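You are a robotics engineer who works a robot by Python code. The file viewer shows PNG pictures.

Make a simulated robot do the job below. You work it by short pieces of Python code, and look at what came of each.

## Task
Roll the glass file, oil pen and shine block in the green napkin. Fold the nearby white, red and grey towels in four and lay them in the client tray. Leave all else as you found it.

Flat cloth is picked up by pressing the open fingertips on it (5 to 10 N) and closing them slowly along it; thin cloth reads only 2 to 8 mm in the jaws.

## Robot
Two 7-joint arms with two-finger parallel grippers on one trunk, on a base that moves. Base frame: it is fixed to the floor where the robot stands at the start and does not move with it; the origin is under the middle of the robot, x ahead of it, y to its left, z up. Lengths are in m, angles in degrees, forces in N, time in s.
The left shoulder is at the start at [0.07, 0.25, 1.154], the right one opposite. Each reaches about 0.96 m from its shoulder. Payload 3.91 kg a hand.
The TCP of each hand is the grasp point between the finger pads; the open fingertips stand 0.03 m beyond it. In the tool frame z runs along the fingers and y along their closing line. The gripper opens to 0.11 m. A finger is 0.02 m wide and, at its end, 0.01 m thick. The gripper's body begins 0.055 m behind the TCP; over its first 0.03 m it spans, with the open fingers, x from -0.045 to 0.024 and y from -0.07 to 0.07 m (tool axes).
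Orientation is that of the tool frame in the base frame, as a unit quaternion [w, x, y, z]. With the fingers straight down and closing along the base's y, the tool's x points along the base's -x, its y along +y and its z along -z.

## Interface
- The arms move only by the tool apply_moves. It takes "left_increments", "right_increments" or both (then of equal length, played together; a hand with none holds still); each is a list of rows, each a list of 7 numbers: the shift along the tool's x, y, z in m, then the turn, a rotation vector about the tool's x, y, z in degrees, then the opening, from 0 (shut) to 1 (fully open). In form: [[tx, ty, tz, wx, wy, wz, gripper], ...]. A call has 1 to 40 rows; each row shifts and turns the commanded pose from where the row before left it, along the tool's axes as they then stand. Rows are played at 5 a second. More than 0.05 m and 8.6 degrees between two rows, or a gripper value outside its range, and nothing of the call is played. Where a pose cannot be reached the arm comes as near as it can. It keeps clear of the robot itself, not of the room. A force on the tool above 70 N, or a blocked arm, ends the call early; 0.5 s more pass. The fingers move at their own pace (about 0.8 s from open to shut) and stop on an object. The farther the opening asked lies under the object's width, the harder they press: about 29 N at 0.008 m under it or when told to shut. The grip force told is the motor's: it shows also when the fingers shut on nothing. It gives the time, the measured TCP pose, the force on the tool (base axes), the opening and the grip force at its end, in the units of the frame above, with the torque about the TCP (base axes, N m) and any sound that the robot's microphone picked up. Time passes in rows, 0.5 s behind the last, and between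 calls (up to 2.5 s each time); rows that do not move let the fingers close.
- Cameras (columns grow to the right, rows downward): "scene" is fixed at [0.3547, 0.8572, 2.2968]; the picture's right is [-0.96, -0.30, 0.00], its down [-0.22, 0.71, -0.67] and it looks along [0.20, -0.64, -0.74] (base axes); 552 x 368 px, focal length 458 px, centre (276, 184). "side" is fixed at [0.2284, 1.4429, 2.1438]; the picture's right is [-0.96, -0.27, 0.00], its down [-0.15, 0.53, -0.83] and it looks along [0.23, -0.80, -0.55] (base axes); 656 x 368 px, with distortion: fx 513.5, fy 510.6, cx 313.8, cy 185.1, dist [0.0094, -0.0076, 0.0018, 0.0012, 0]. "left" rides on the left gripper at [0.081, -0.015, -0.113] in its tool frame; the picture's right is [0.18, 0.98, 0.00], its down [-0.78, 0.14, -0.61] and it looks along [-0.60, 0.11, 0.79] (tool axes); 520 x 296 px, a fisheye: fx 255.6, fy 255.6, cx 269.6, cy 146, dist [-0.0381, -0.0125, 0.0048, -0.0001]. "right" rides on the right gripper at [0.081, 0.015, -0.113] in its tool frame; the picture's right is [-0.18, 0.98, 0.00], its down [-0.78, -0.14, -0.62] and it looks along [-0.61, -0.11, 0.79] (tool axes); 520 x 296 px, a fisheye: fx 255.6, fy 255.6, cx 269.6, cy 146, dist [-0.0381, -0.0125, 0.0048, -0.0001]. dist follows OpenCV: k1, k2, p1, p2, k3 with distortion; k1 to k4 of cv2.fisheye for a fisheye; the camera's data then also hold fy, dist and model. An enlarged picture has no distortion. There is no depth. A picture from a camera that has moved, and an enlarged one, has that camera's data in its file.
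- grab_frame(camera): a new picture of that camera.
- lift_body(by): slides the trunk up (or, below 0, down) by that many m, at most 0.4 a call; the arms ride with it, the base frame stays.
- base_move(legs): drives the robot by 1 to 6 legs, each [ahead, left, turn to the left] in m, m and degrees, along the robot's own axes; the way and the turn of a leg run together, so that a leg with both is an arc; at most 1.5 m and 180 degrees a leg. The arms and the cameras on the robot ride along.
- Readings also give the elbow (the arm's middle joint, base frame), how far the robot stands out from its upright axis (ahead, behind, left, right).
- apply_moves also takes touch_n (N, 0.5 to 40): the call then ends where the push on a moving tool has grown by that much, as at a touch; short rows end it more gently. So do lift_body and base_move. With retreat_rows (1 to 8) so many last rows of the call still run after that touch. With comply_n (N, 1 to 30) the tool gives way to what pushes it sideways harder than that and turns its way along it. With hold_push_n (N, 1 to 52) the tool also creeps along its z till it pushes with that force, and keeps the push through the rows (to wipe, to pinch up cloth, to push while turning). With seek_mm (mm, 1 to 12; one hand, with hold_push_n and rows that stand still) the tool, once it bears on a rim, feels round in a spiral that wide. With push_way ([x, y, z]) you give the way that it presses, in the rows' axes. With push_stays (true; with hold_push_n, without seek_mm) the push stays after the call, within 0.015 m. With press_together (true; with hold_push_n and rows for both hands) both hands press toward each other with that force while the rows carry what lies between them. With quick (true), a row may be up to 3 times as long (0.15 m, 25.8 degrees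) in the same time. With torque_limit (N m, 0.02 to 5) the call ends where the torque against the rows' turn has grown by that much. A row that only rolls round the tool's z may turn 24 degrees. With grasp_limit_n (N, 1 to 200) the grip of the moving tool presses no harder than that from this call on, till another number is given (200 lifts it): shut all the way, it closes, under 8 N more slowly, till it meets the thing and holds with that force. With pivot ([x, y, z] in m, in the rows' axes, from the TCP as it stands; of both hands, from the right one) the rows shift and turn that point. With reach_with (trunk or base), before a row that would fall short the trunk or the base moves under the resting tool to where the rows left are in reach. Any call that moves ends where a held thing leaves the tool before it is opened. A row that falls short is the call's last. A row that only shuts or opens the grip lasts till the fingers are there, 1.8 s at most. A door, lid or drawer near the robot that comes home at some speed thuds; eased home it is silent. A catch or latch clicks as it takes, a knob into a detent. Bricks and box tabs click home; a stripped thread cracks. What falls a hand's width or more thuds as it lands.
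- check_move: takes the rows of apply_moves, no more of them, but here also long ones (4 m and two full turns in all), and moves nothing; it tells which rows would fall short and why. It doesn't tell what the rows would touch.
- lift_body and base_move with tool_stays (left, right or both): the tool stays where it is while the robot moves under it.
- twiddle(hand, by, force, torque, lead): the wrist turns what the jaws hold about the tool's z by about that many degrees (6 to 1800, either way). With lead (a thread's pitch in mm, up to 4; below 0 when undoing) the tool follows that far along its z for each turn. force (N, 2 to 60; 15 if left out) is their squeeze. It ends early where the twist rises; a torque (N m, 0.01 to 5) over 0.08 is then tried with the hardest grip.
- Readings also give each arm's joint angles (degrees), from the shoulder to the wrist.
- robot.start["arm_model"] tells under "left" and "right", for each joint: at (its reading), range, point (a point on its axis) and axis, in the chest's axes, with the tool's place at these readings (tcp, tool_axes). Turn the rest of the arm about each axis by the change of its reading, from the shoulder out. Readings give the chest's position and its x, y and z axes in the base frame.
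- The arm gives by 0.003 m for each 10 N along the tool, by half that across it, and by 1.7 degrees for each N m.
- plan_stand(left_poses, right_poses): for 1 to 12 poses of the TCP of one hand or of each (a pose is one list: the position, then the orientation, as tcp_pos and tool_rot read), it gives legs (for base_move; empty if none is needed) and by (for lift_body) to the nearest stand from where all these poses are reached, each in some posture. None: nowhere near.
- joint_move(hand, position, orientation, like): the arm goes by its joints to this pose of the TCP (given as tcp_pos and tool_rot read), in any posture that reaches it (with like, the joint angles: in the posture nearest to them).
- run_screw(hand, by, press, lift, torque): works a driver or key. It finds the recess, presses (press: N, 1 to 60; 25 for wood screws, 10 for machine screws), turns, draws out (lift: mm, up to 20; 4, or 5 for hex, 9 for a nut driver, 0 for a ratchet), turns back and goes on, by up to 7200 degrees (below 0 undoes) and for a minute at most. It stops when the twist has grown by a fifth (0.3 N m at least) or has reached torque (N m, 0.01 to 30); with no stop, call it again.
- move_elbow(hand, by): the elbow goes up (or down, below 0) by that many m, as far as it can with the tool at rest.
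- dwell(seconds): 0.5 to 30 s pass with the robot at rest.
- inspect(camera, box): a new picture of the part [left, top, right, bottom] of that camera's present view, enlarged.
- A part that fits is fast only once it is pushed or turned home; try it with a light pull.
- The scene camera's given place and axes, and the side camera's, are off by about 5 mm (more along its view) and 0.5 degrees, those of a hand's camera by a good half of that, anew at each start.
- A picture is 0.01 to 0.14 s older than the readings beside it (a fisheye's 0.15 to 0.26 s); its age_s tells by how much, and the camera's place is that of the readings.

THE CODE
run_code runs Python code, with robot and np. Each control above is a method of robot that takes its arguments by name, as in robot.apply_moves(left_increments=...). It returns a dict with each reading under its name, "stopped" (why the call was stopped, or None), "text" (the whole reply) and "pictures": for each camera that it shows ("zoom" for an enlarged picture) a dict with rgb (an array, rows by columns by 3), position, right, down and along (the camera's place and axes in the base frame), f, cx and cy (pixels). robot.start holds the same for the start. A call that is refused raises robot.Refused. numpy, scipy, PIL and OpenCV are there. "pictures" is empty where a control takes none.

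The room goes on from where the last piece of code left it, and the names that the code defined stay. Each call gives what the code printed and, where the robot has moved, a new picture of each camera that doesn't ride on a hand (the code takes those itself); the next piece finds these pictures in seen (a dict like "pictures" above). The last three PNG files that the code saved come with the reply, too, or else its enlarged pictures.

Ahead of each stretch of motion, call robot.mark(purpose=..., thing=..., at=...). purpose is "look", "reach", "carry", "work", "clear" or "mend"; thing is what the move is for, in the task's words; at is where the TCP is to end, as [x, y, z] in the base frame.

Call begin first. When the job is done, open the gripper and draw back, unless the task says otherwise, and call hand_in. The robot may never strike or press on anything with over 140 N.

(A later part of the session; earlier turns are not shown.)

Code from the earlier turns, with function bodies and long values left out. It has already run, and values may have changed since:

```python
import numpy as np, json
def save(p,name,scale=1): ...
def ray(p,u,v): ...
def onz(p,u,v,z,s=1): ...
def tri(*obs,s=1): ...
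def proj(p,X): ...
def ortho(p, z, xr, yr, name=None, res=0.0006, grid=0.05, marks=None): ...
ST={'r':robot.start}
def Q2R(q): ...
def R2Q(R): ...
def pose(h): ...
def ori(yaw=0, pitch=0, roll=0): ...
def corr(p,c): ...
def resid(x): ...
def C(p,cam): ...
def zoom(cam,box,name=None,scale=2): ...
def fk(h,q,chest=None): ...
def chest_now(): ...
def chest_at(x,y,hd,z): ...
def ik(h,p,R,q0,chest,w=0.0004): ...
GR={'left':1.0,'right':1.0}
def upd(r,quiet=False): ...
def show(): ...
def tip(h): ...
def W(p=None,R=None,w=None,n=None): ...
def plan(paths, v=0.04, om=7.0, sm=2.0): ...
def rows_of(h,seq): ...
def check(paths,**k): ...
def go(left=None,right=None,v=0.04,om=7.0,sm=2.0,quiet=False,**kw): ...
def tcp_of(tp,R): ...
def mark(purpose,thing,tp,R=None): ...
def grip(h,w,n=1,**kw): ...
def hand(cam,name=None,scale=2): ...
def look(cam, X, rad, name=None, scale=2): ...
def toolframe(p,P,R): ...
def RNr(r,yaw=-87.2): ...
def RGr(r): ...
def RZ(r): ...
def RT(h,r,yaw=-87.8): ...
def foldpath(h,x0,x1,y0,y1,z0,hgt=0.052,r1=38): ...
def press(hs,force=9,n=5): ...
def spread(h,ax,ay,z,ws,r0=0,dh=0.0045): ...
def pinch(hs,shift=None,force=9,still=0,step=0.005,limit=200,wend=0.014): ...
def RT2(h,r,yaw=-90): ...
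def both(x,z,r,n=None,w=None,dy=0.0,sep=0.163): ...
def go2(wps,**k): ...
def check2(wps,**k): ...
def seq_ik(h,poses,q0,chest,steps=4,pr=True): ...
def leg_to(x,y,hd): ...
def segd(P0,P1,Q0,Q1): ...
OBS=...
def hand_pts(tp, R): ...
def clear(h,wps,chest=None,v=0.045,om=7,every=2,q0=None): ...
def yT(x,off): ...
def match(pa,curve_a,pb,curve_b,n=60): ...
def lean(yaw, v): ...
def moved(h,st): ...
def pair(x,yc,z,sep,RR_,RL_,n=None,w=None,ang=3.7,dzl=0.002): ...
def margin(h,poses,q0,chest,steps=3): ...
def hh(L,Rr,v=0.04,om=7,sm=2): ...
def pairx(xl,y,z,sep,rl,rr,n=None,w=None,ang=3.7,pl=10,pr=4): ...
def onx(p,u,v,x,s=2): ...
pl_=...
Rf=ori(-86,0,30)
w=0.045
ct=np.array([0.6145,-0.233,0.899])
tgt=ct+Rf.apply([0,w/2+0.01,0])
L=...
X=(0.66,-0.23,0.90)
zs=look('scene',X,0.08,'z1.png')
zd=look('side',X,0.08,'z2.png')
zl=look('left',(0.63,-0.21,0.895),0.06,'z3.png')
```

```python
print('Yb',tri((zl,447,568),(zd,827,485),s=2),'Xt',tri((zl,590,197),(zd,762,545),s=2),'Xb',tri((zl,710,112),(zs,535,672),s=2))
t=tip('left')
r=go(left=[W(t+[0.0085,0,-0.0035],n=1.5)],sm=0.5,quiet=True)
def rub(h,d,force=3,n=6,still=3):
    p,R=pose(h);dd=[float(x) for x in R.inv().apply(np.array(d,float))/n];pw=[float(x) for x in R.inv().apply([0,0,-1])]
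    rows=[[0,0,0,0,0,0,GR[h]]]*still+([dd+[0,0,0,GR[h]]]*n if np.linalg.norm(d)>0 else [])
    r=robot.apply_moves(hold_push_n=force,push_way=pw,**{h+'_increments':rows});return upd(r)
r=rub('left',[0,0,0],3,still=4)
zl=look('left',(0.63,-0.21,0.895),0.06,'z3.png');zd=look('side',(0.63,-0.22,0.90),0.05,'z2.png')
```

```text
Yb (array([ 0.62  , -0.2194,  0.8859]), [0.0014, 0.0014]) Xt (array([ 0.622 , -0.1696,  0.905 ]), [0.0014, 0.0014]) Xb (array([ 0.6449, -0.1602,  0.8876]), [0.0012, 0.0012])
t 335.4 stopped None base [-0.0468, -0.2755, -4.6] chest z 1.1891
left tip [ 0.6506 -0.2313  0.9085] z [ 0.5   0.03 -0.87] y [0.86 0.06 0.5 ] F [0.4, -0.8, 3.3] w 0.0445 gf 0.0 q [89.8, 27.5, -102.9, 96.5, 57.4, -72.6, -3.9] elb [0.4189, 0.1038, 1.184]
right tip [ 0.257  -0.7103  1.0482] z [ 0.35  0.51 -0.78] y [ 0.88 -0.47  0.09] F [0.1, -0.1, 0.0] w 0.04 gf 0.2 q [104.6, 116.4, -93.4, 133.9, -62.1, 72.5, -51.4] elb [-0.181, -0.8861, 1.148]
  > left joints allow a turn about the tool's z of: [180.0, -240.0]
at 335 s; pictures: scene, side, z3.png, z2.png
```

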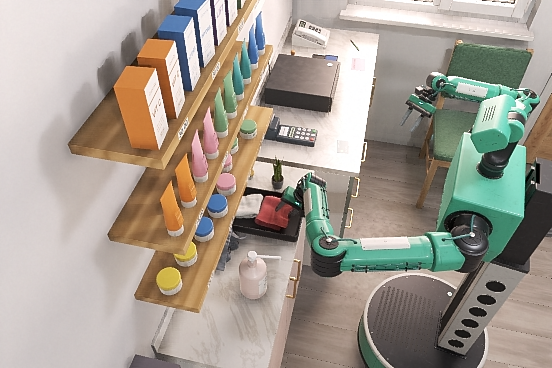

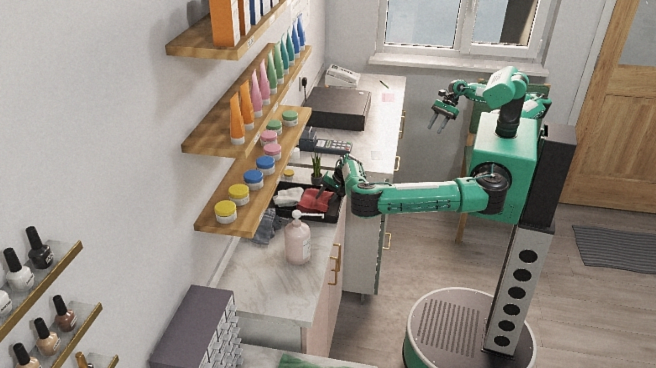

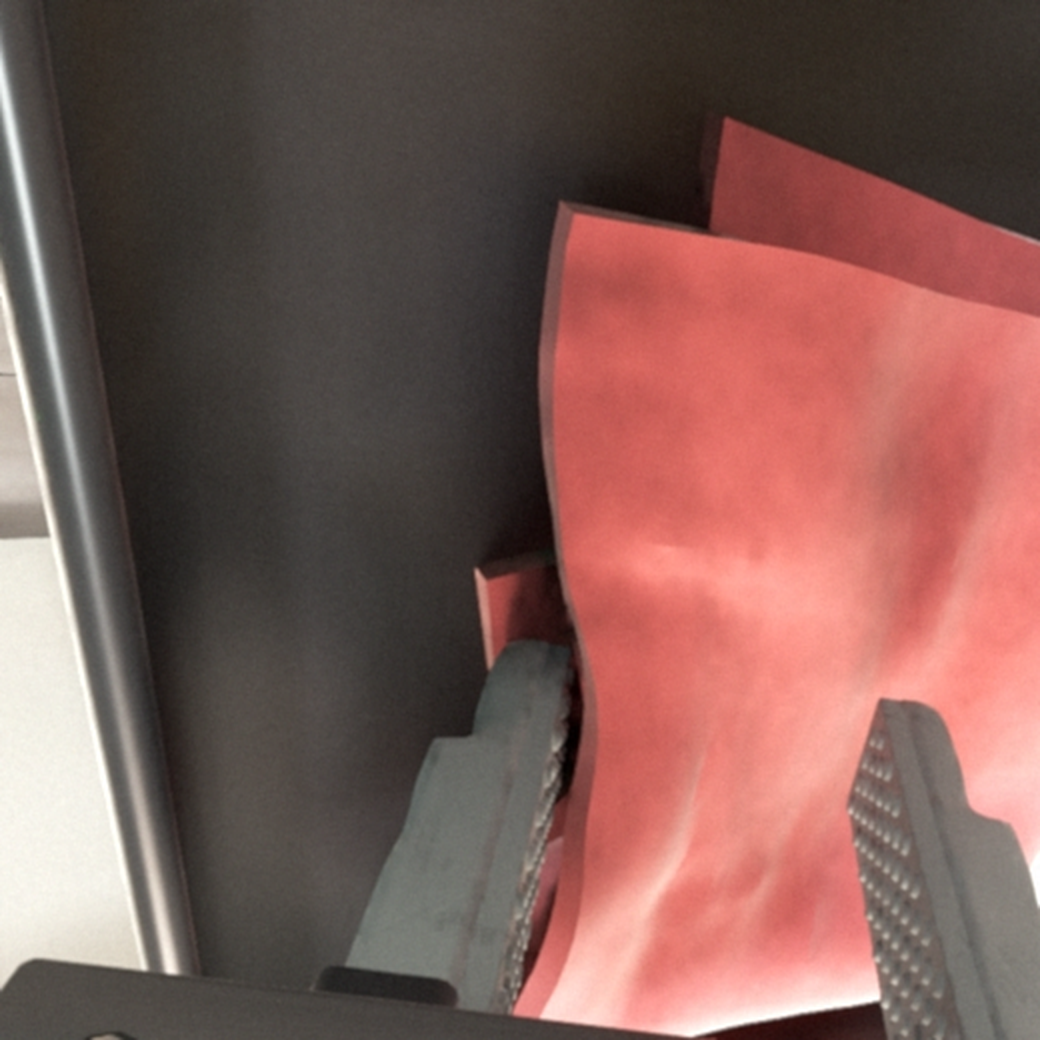

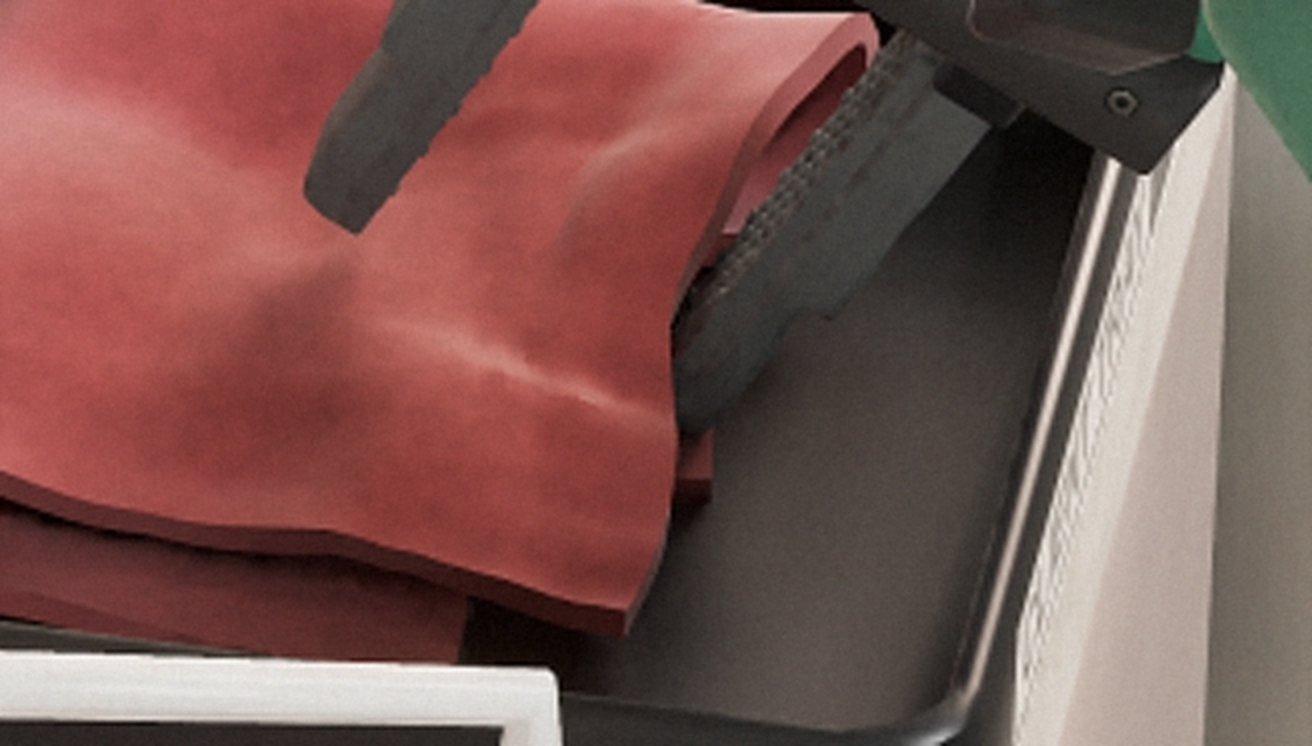

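```python
mark('work','red towel',tip('left')+[0,0.04,0],Rf)
r=rub('left',[-0.001,0.04,0],3,n=7,still=0)
zl=look('left',(0.63,-0.19,0.895),0.06,'z3.png');zd=look('side',(0.67,-0.22,0.90),0.08,'z2.png');zs=look('scene',(0.67,-0.22,0.90),0.08,'z1.png')
```

```text
t 337.3 stopped None base [-0.0468, -0.2755, -4.6] chest z 1.189
left tip [ 0.6493 -0.1914  0.9085] z [ 0.5   0.03 -0.87] y [0.86 0.06 0.5 ] F [0.2, -1.4, 2.9] w 0.0446 gf 0.0 q [89.8, 32.8, -103.0, 99.5, 56.9, -71.5, -5.9] elb [0.404, 0.1391, 1.1841]
right tip [ 0.2571 -0.7102  1.0482] z [ 0.35  0.51 -0.78] y [ 0.88 -0.47  0.09] F [0.1, -0.1, 0.1] w 0.04 gf 0.0 q [104.6, 116.4, -93.5, 133.9, -62.1, 72.5, -51.4] elb [-0.181, -0.8861, 1.148]
  > left joints allow a turn about the tool's z of: [180.0, -250.0]
at 337 s; pictures: scene, side, z3.png, z2.png, z1.png
```

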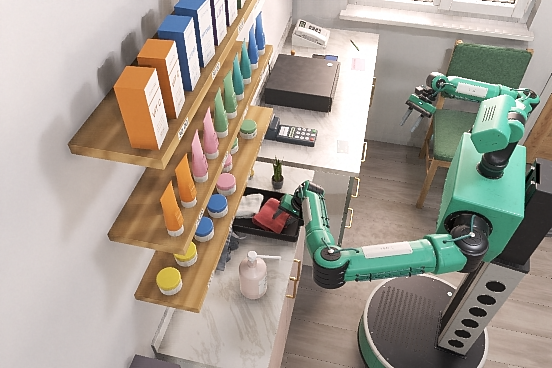

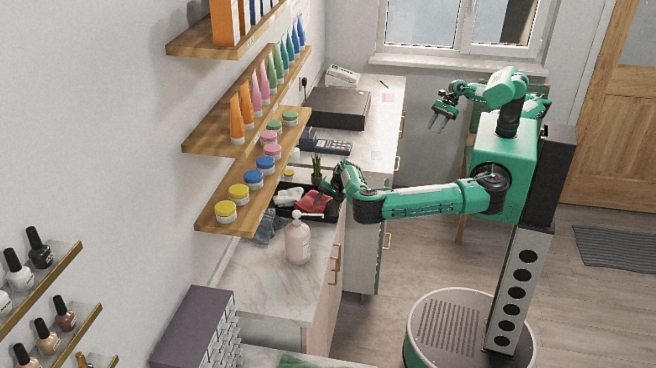

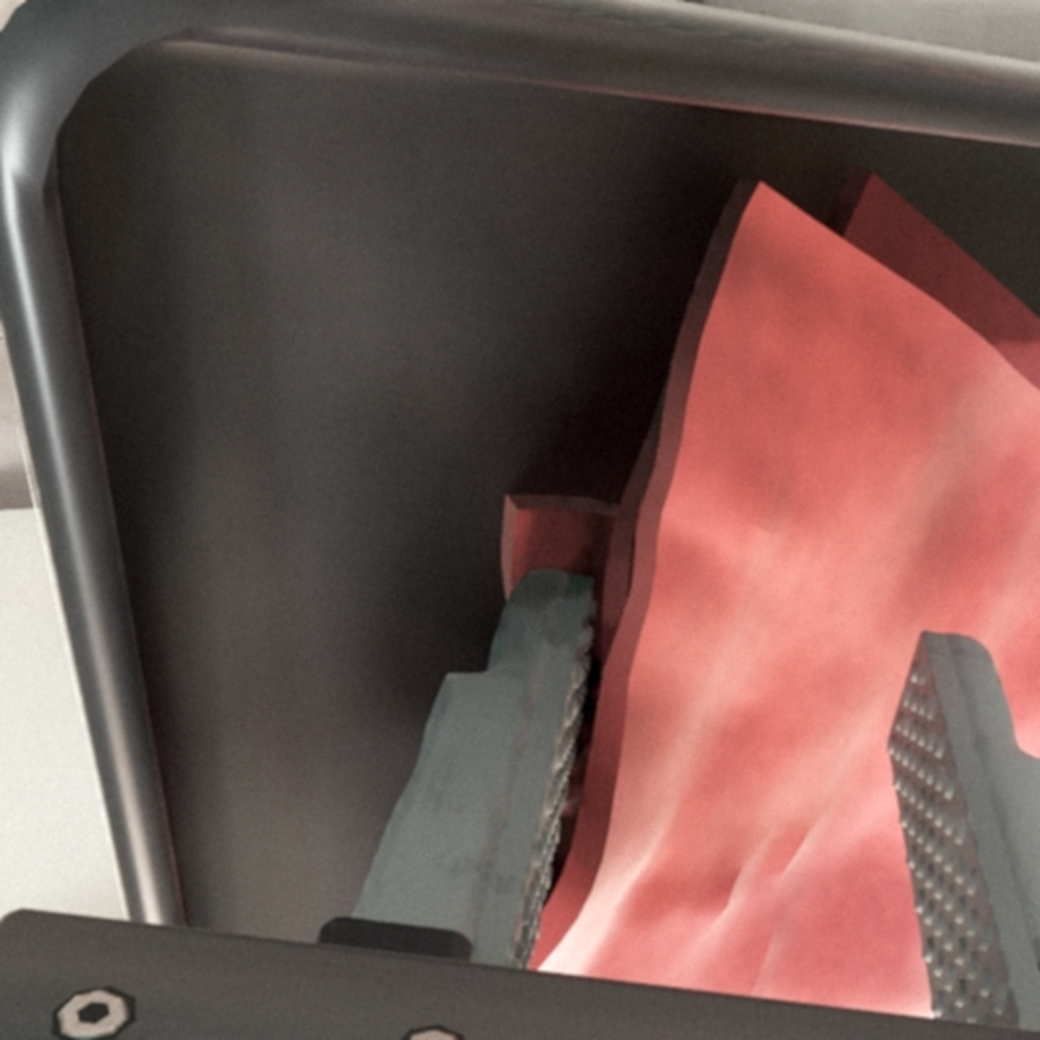

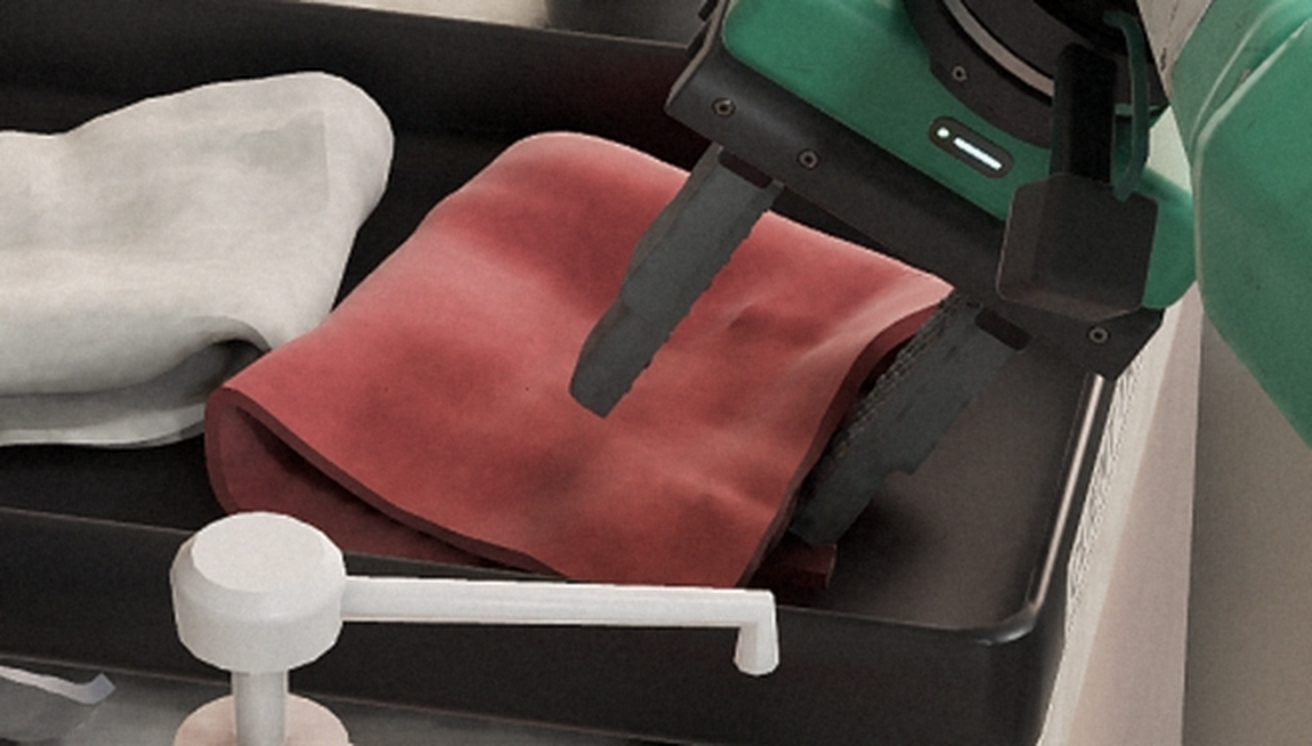

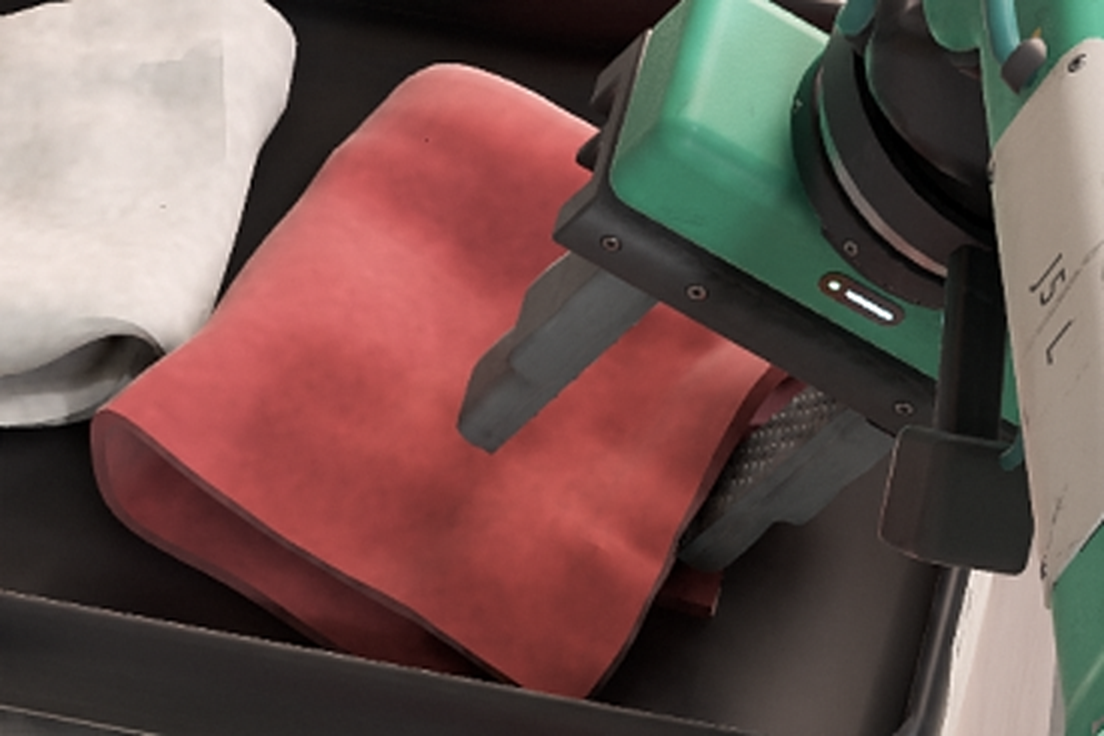

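```python
zl=look('left',(0.625,-0.195,0.90),0.03,'z3.png');zd=look('side',(0.62,-0.2,0.905),0.035,'z2.png');zs=look('scene',(0.625,-0.19,0.905),0.035,'z1.png')
```

```text
at 337 s; pictures: z3.png, z2.png, z1.png
```

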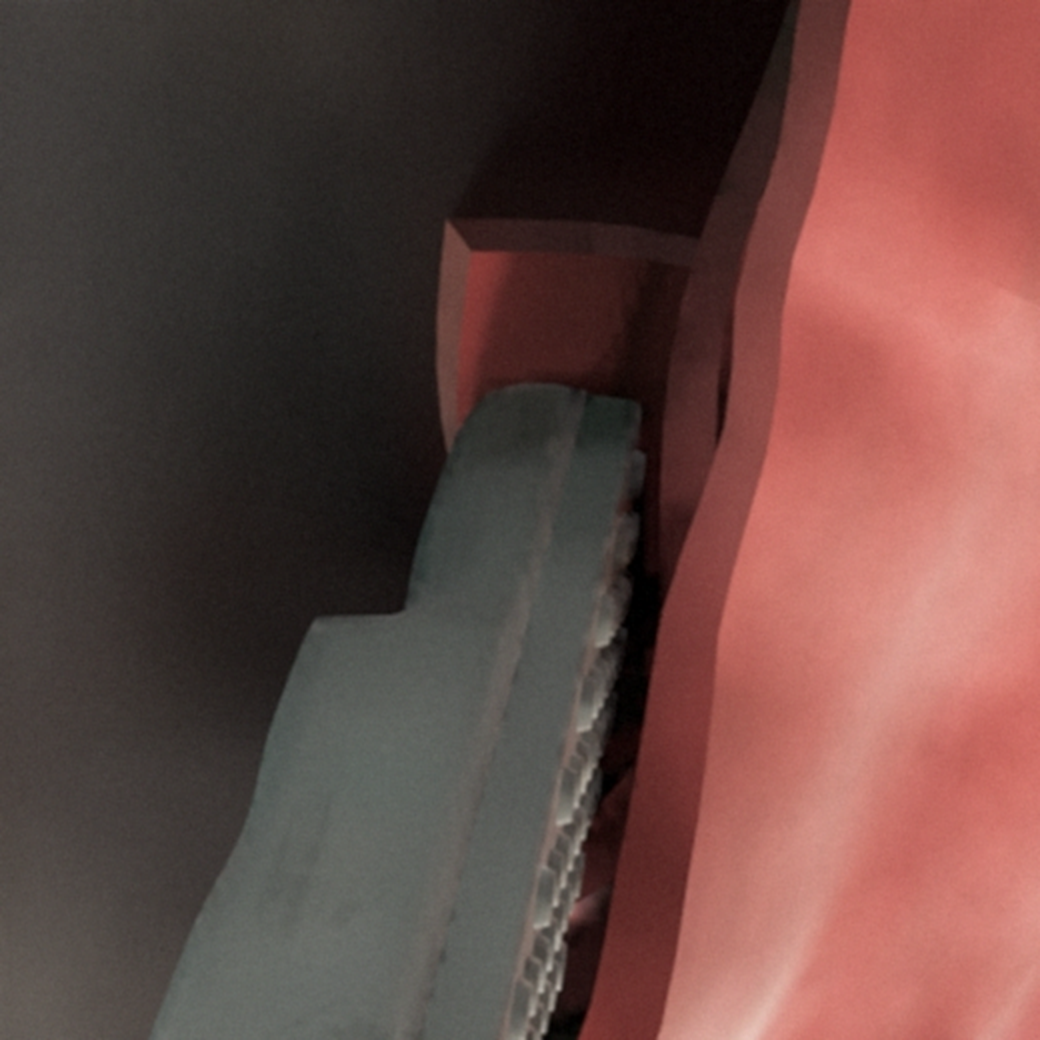

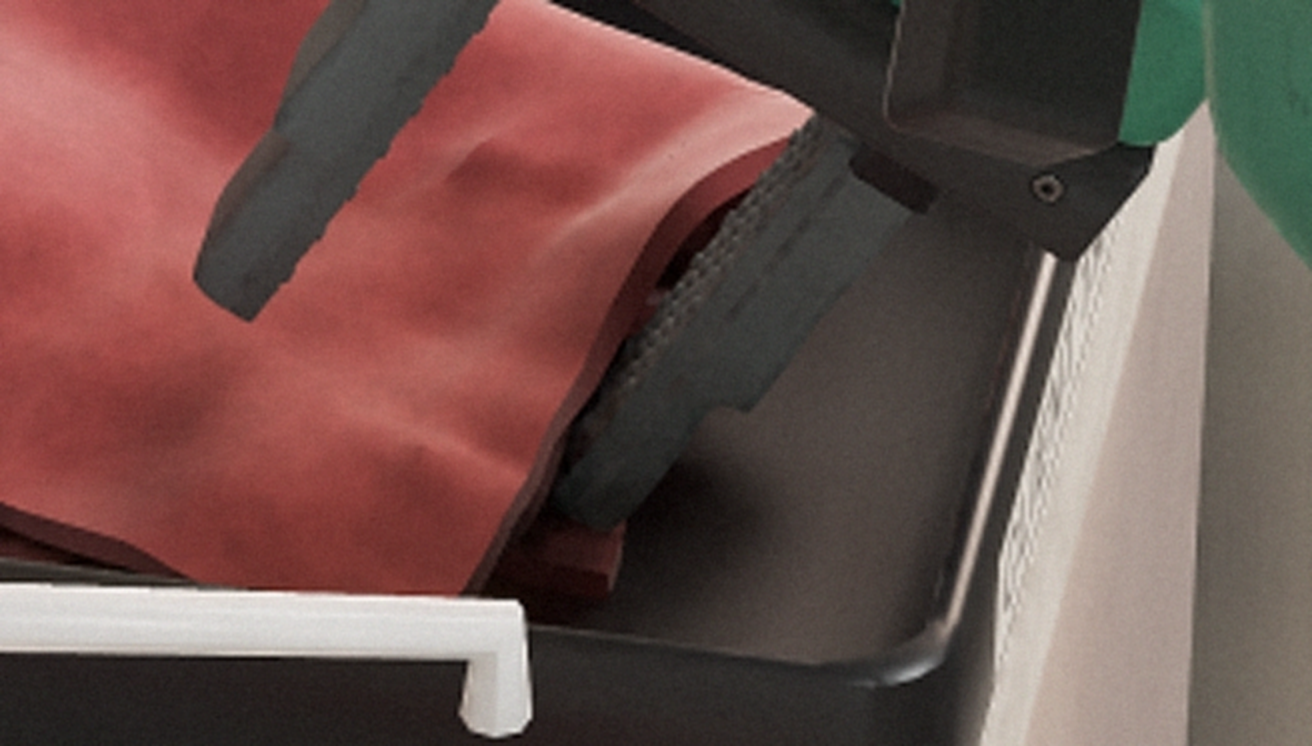

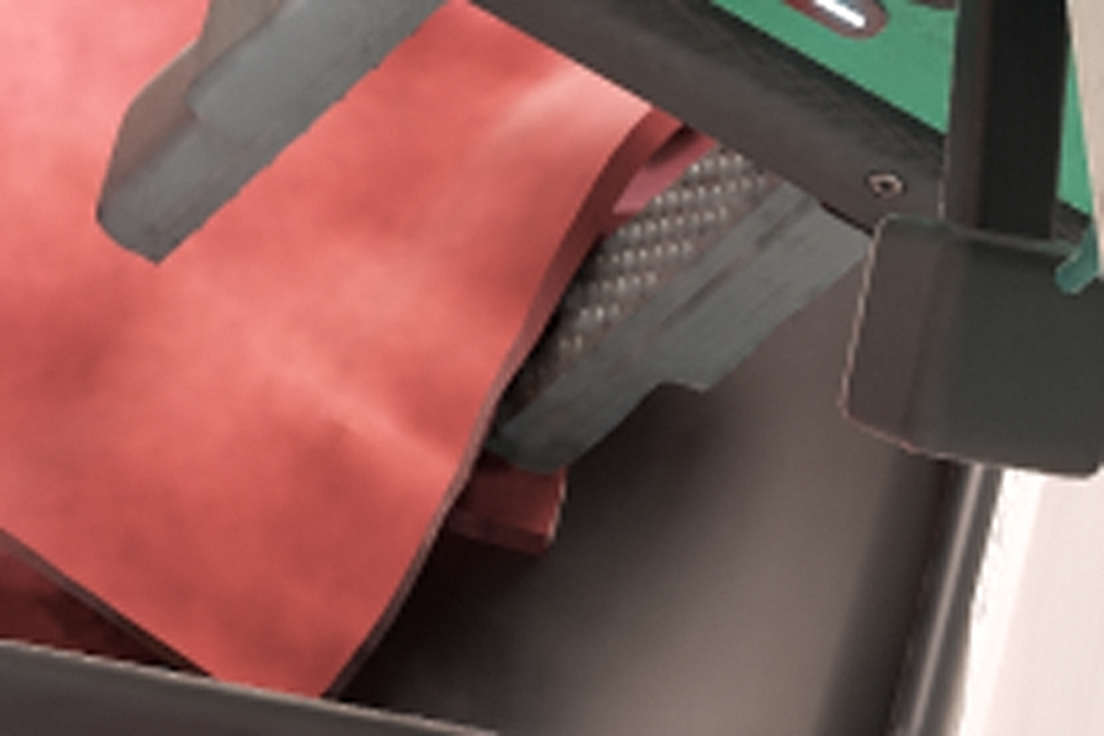

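```python
mark('mend','red towel',tip('left')+[-0.005,-0.03,0],Rf)
r=rub('left',[-0.006,-0.030,0],3,n=5,still=0)
zl=look('left',(0.635,-0.19,0.895),0.05,'z3.png');zd=look('side',(0.65,-0.2,0.90),0.06,'z2.png');zs=look('scene',(0.65,-0.2,0.90),0.06,'z1.png')
```

```text
t 338.8 stopped None base [-0.0468, -0.2755, -4.6] chest z 1.189
left tip [ 0.6437 -0.2211  0.9087] z [ 0.5   0.03 -0.87] y [0.86 0.06 0.5 ] F [0.1, 0.5, 2.3] w 0.0446 gf 0.1 q [89.3, 29.2, -102.3, 98.6, 56.6, -73.4, -3.8] elb [0.415, 0.1148, 1.1808]
right tip [ 0.2572 -0.7104  1.0481] z [ 0.35  0.51 -0.78] y [ 0.88 -0.47  0.09] F [0.2, -0.1, 0.1] w 0.04 gf 0.1 q [104.6, 116.4, -93.4, 133.9, -62.1, 72.5, -51.4] elb [-0.181, -0.8861, 1.148]
  > left joints allow a turn about the tool's z of: [180.0, -240.0]
at 339 s; pictures: scene, side, z3.png, z2.png, z1.png
```

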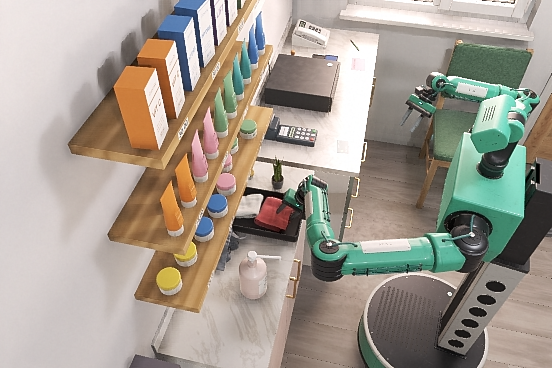

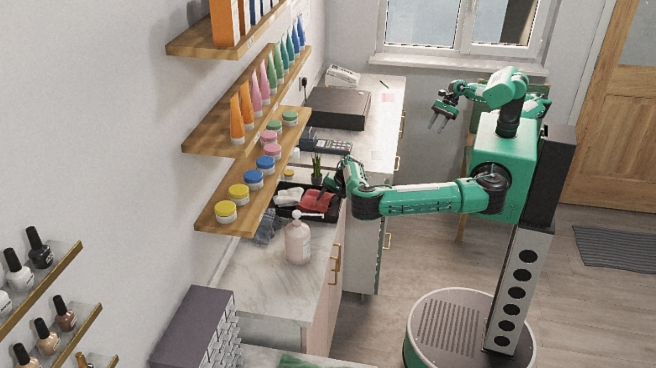

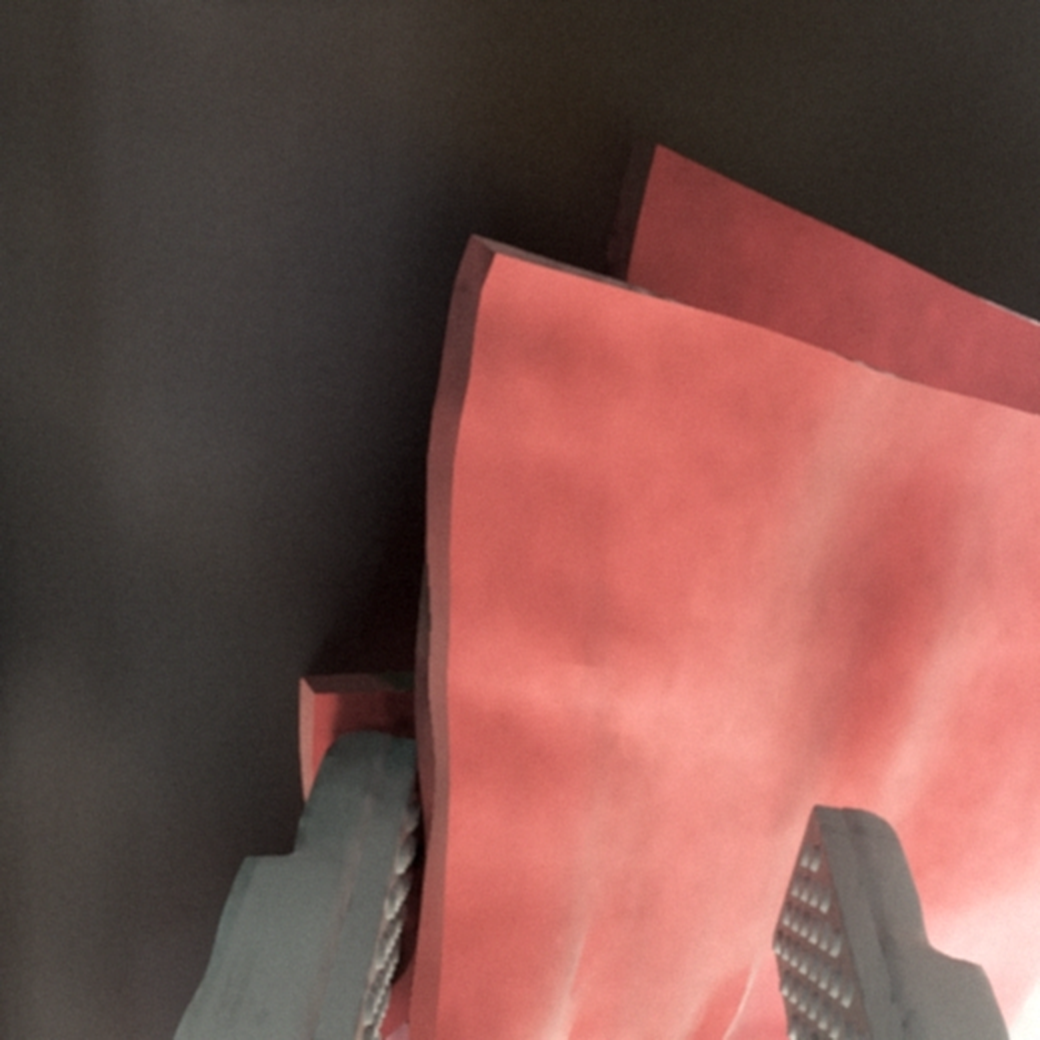

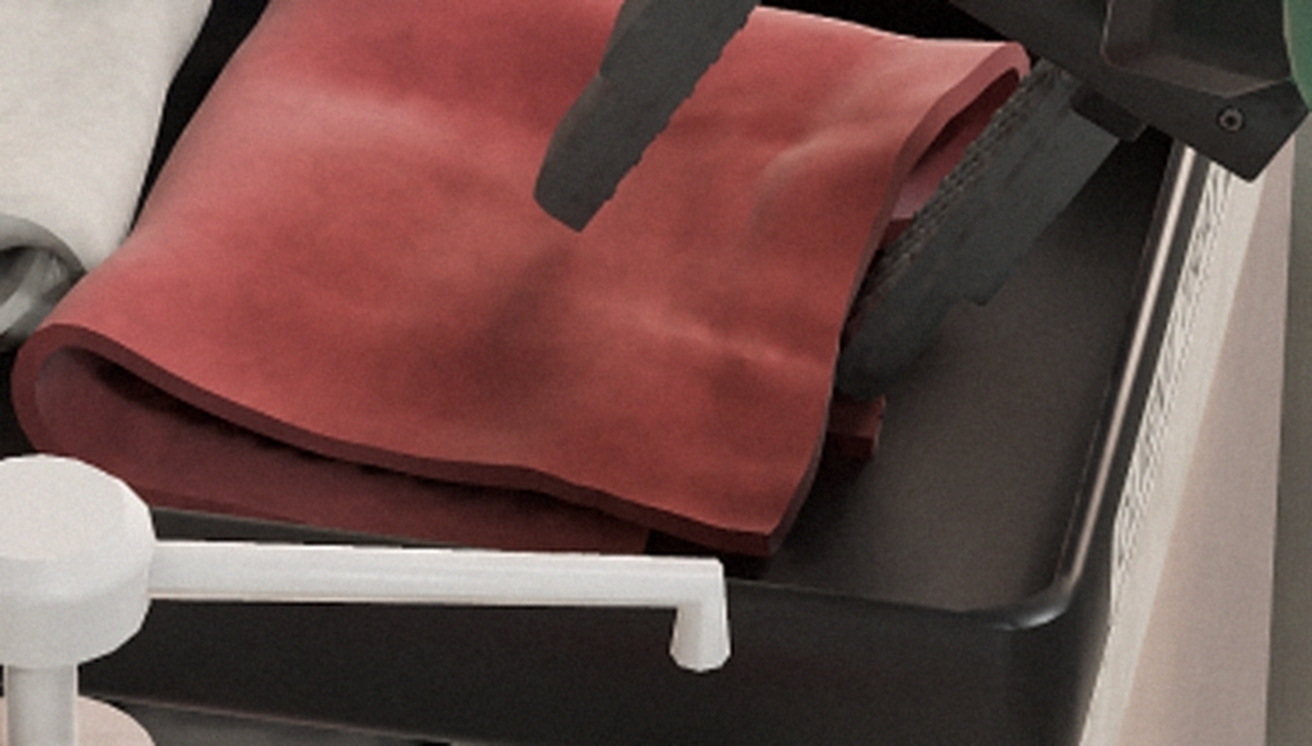

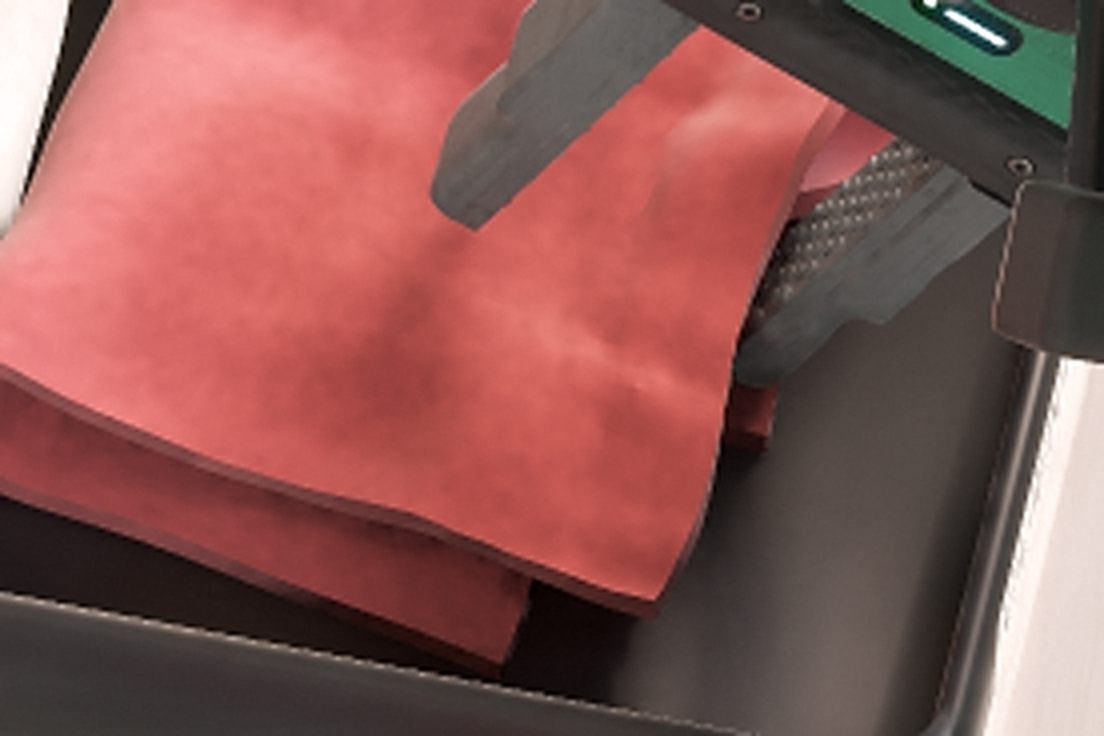

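```python
import inspect as _i, time
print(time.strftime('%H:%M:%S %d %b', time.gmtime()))
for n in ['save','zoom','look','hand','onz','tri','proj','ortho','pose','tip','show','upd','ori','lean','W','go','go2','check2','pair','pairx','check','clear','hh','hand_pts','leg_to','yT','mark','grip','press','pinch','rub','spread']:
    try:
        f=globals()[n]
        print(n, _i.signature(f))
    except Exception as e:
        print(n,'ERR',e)
show(ST['r'])
```

```text
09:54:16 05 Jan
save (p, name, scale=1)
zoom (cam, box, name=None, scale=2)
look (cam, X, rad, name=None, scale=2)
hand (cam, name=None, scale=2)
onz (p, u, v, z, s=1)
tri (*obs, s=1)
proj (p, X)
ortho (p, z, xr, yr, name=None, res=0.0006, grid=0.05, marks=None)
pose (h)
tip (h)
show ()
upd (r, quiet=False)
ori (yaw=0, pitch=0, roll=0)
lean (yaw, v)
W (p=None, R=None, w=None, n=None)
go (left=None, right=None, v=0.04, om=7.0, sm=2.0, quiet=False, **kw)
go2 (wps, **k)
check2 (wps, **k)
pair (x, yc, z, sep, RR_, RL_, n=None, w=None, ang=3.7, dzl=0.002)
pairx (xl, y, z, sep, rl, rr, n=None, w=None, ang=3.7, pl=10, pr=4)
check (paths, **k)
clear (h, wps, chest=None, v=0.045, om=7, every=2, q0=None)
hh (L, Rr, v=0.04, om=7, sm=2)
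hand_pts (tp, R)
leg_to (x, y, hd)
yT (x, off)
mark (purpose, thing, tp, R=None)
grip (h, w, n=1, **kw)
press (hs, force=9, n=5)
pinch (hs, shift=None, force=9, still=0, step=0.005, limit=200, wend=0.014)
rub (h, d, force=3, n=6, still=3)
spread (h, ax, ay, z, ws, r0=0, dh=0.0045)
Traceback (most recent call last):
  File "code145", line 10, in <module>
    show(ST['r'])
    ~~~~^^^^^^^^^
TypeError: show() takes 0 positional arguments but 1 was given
at 339 s; pictures: none, as the robot has not moved
```

```python
show()
look('scene',[0.72,-0.2,0.9],0.2,'a.png',2)
look('side',[0.72,-0.2,0.9],0.2,'b.png',2)
hand('left','c.png',2)
```

```text
t 338.8 stopped None base [-0.0468, -0.2755, -4.6] chest z 1.189
left tip [ 0.6437 -0.2211  0.9087] z [ 0.5   0.03 -0.87] y [0.86 0.06 0.5 ] F [0.1, 0.5, 2.3] w 0.0446 gf 0.1 q [89.3, 29.2, -102.3, 98.6, 56.6, -73.4, -3.8] elb [0.415, 0.1148, 1.1808]
right tip [ 0.2572 -0.7104  1.0481] z [ 0.35  0.51 -0.78] y [ 0.88 -0.47  0.09] F [0.2, -0.1, 0.1] w 0.04 gf 0.1 q [104.6, 116.4, -93.4, 133.9, -62.1, 72.5, -51.4] elb [-0.181, -0.8861, 1.148]
  > left joints allow a turn about the tool's z of: [180.0, -240.0]
at 339 s; pictures: a.png, b.png, c.png
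```

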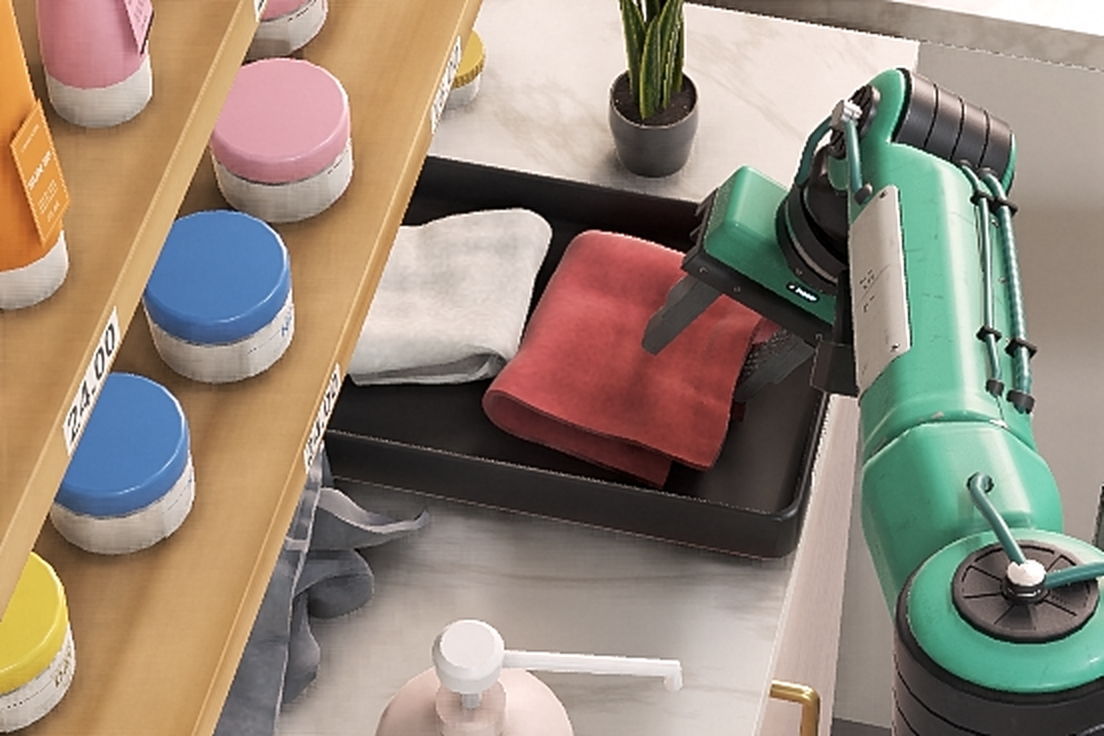

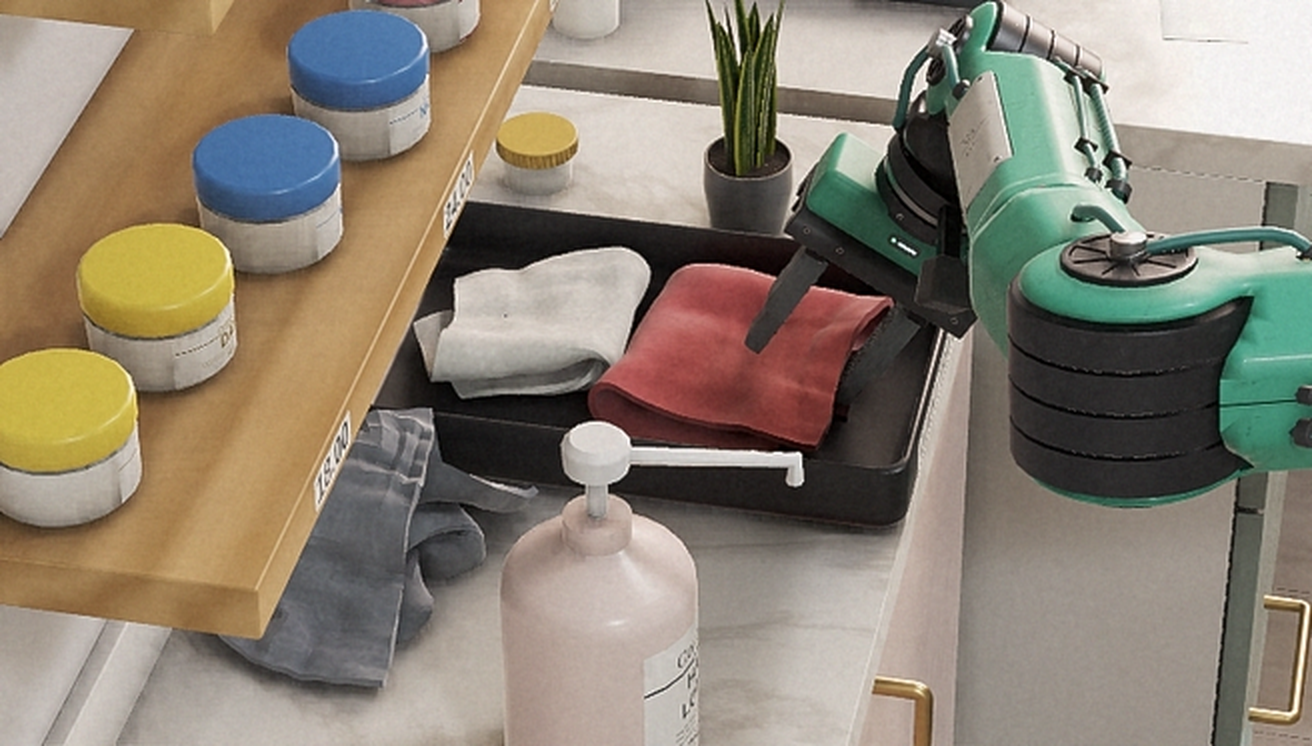

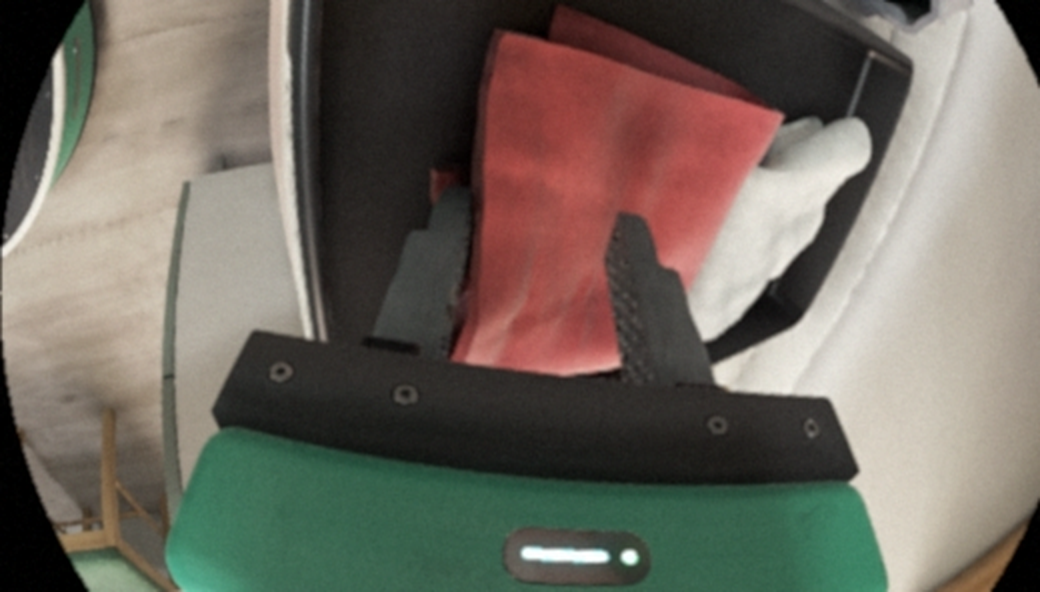

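```python
pl=robot.grab_frame(camera='left')['pictures']['left']
print(OBS)
ortho(pl,0.892,(0.57,0.77),(-0.30,-0.10),'a.png',res=0.00022,grid=0.02)
ps=look('scene',[0.66,-0.2,0.9],0.1,'b.png',2)
ortho(ps,0.892,(0.57,0.77),(-0.30,-0.10),'c.png',res=0.00022,grid=0.02)
```

```text
{'nozzle': ((0.571, 0.075, 1.08), (0.662, 0.095, 1.085), 0.015), 'lotion': ((0.662, 0.095, 0.9), (0.662, 0.095, 1.0), 0.045), 'shelf': ((0.71, 0.37, 1.19), (0.77, -0.48, 1.19), 0.015), 'plant': ((0.721, -0.38, 0.9), (0.721, -0.38, 1.04), 0.025), 'roll': ((0.385, 0.49, 0.772), (0.6, 0.485, 0.772), 0.032), 'counter': ((0.54, 0.38, 0.87), (0.59, -0.5, 0.87), 0.012), 'chest': ((0.72, 0.47, 1.01), (0.7, 0.745, 1.01), 0.012), 'rim': ((0.567, -0.13, 0.915), (0.581, -0.325, 0.915), 0.004)}
at 339 s; pictures: a.png, b.png, c.png
```

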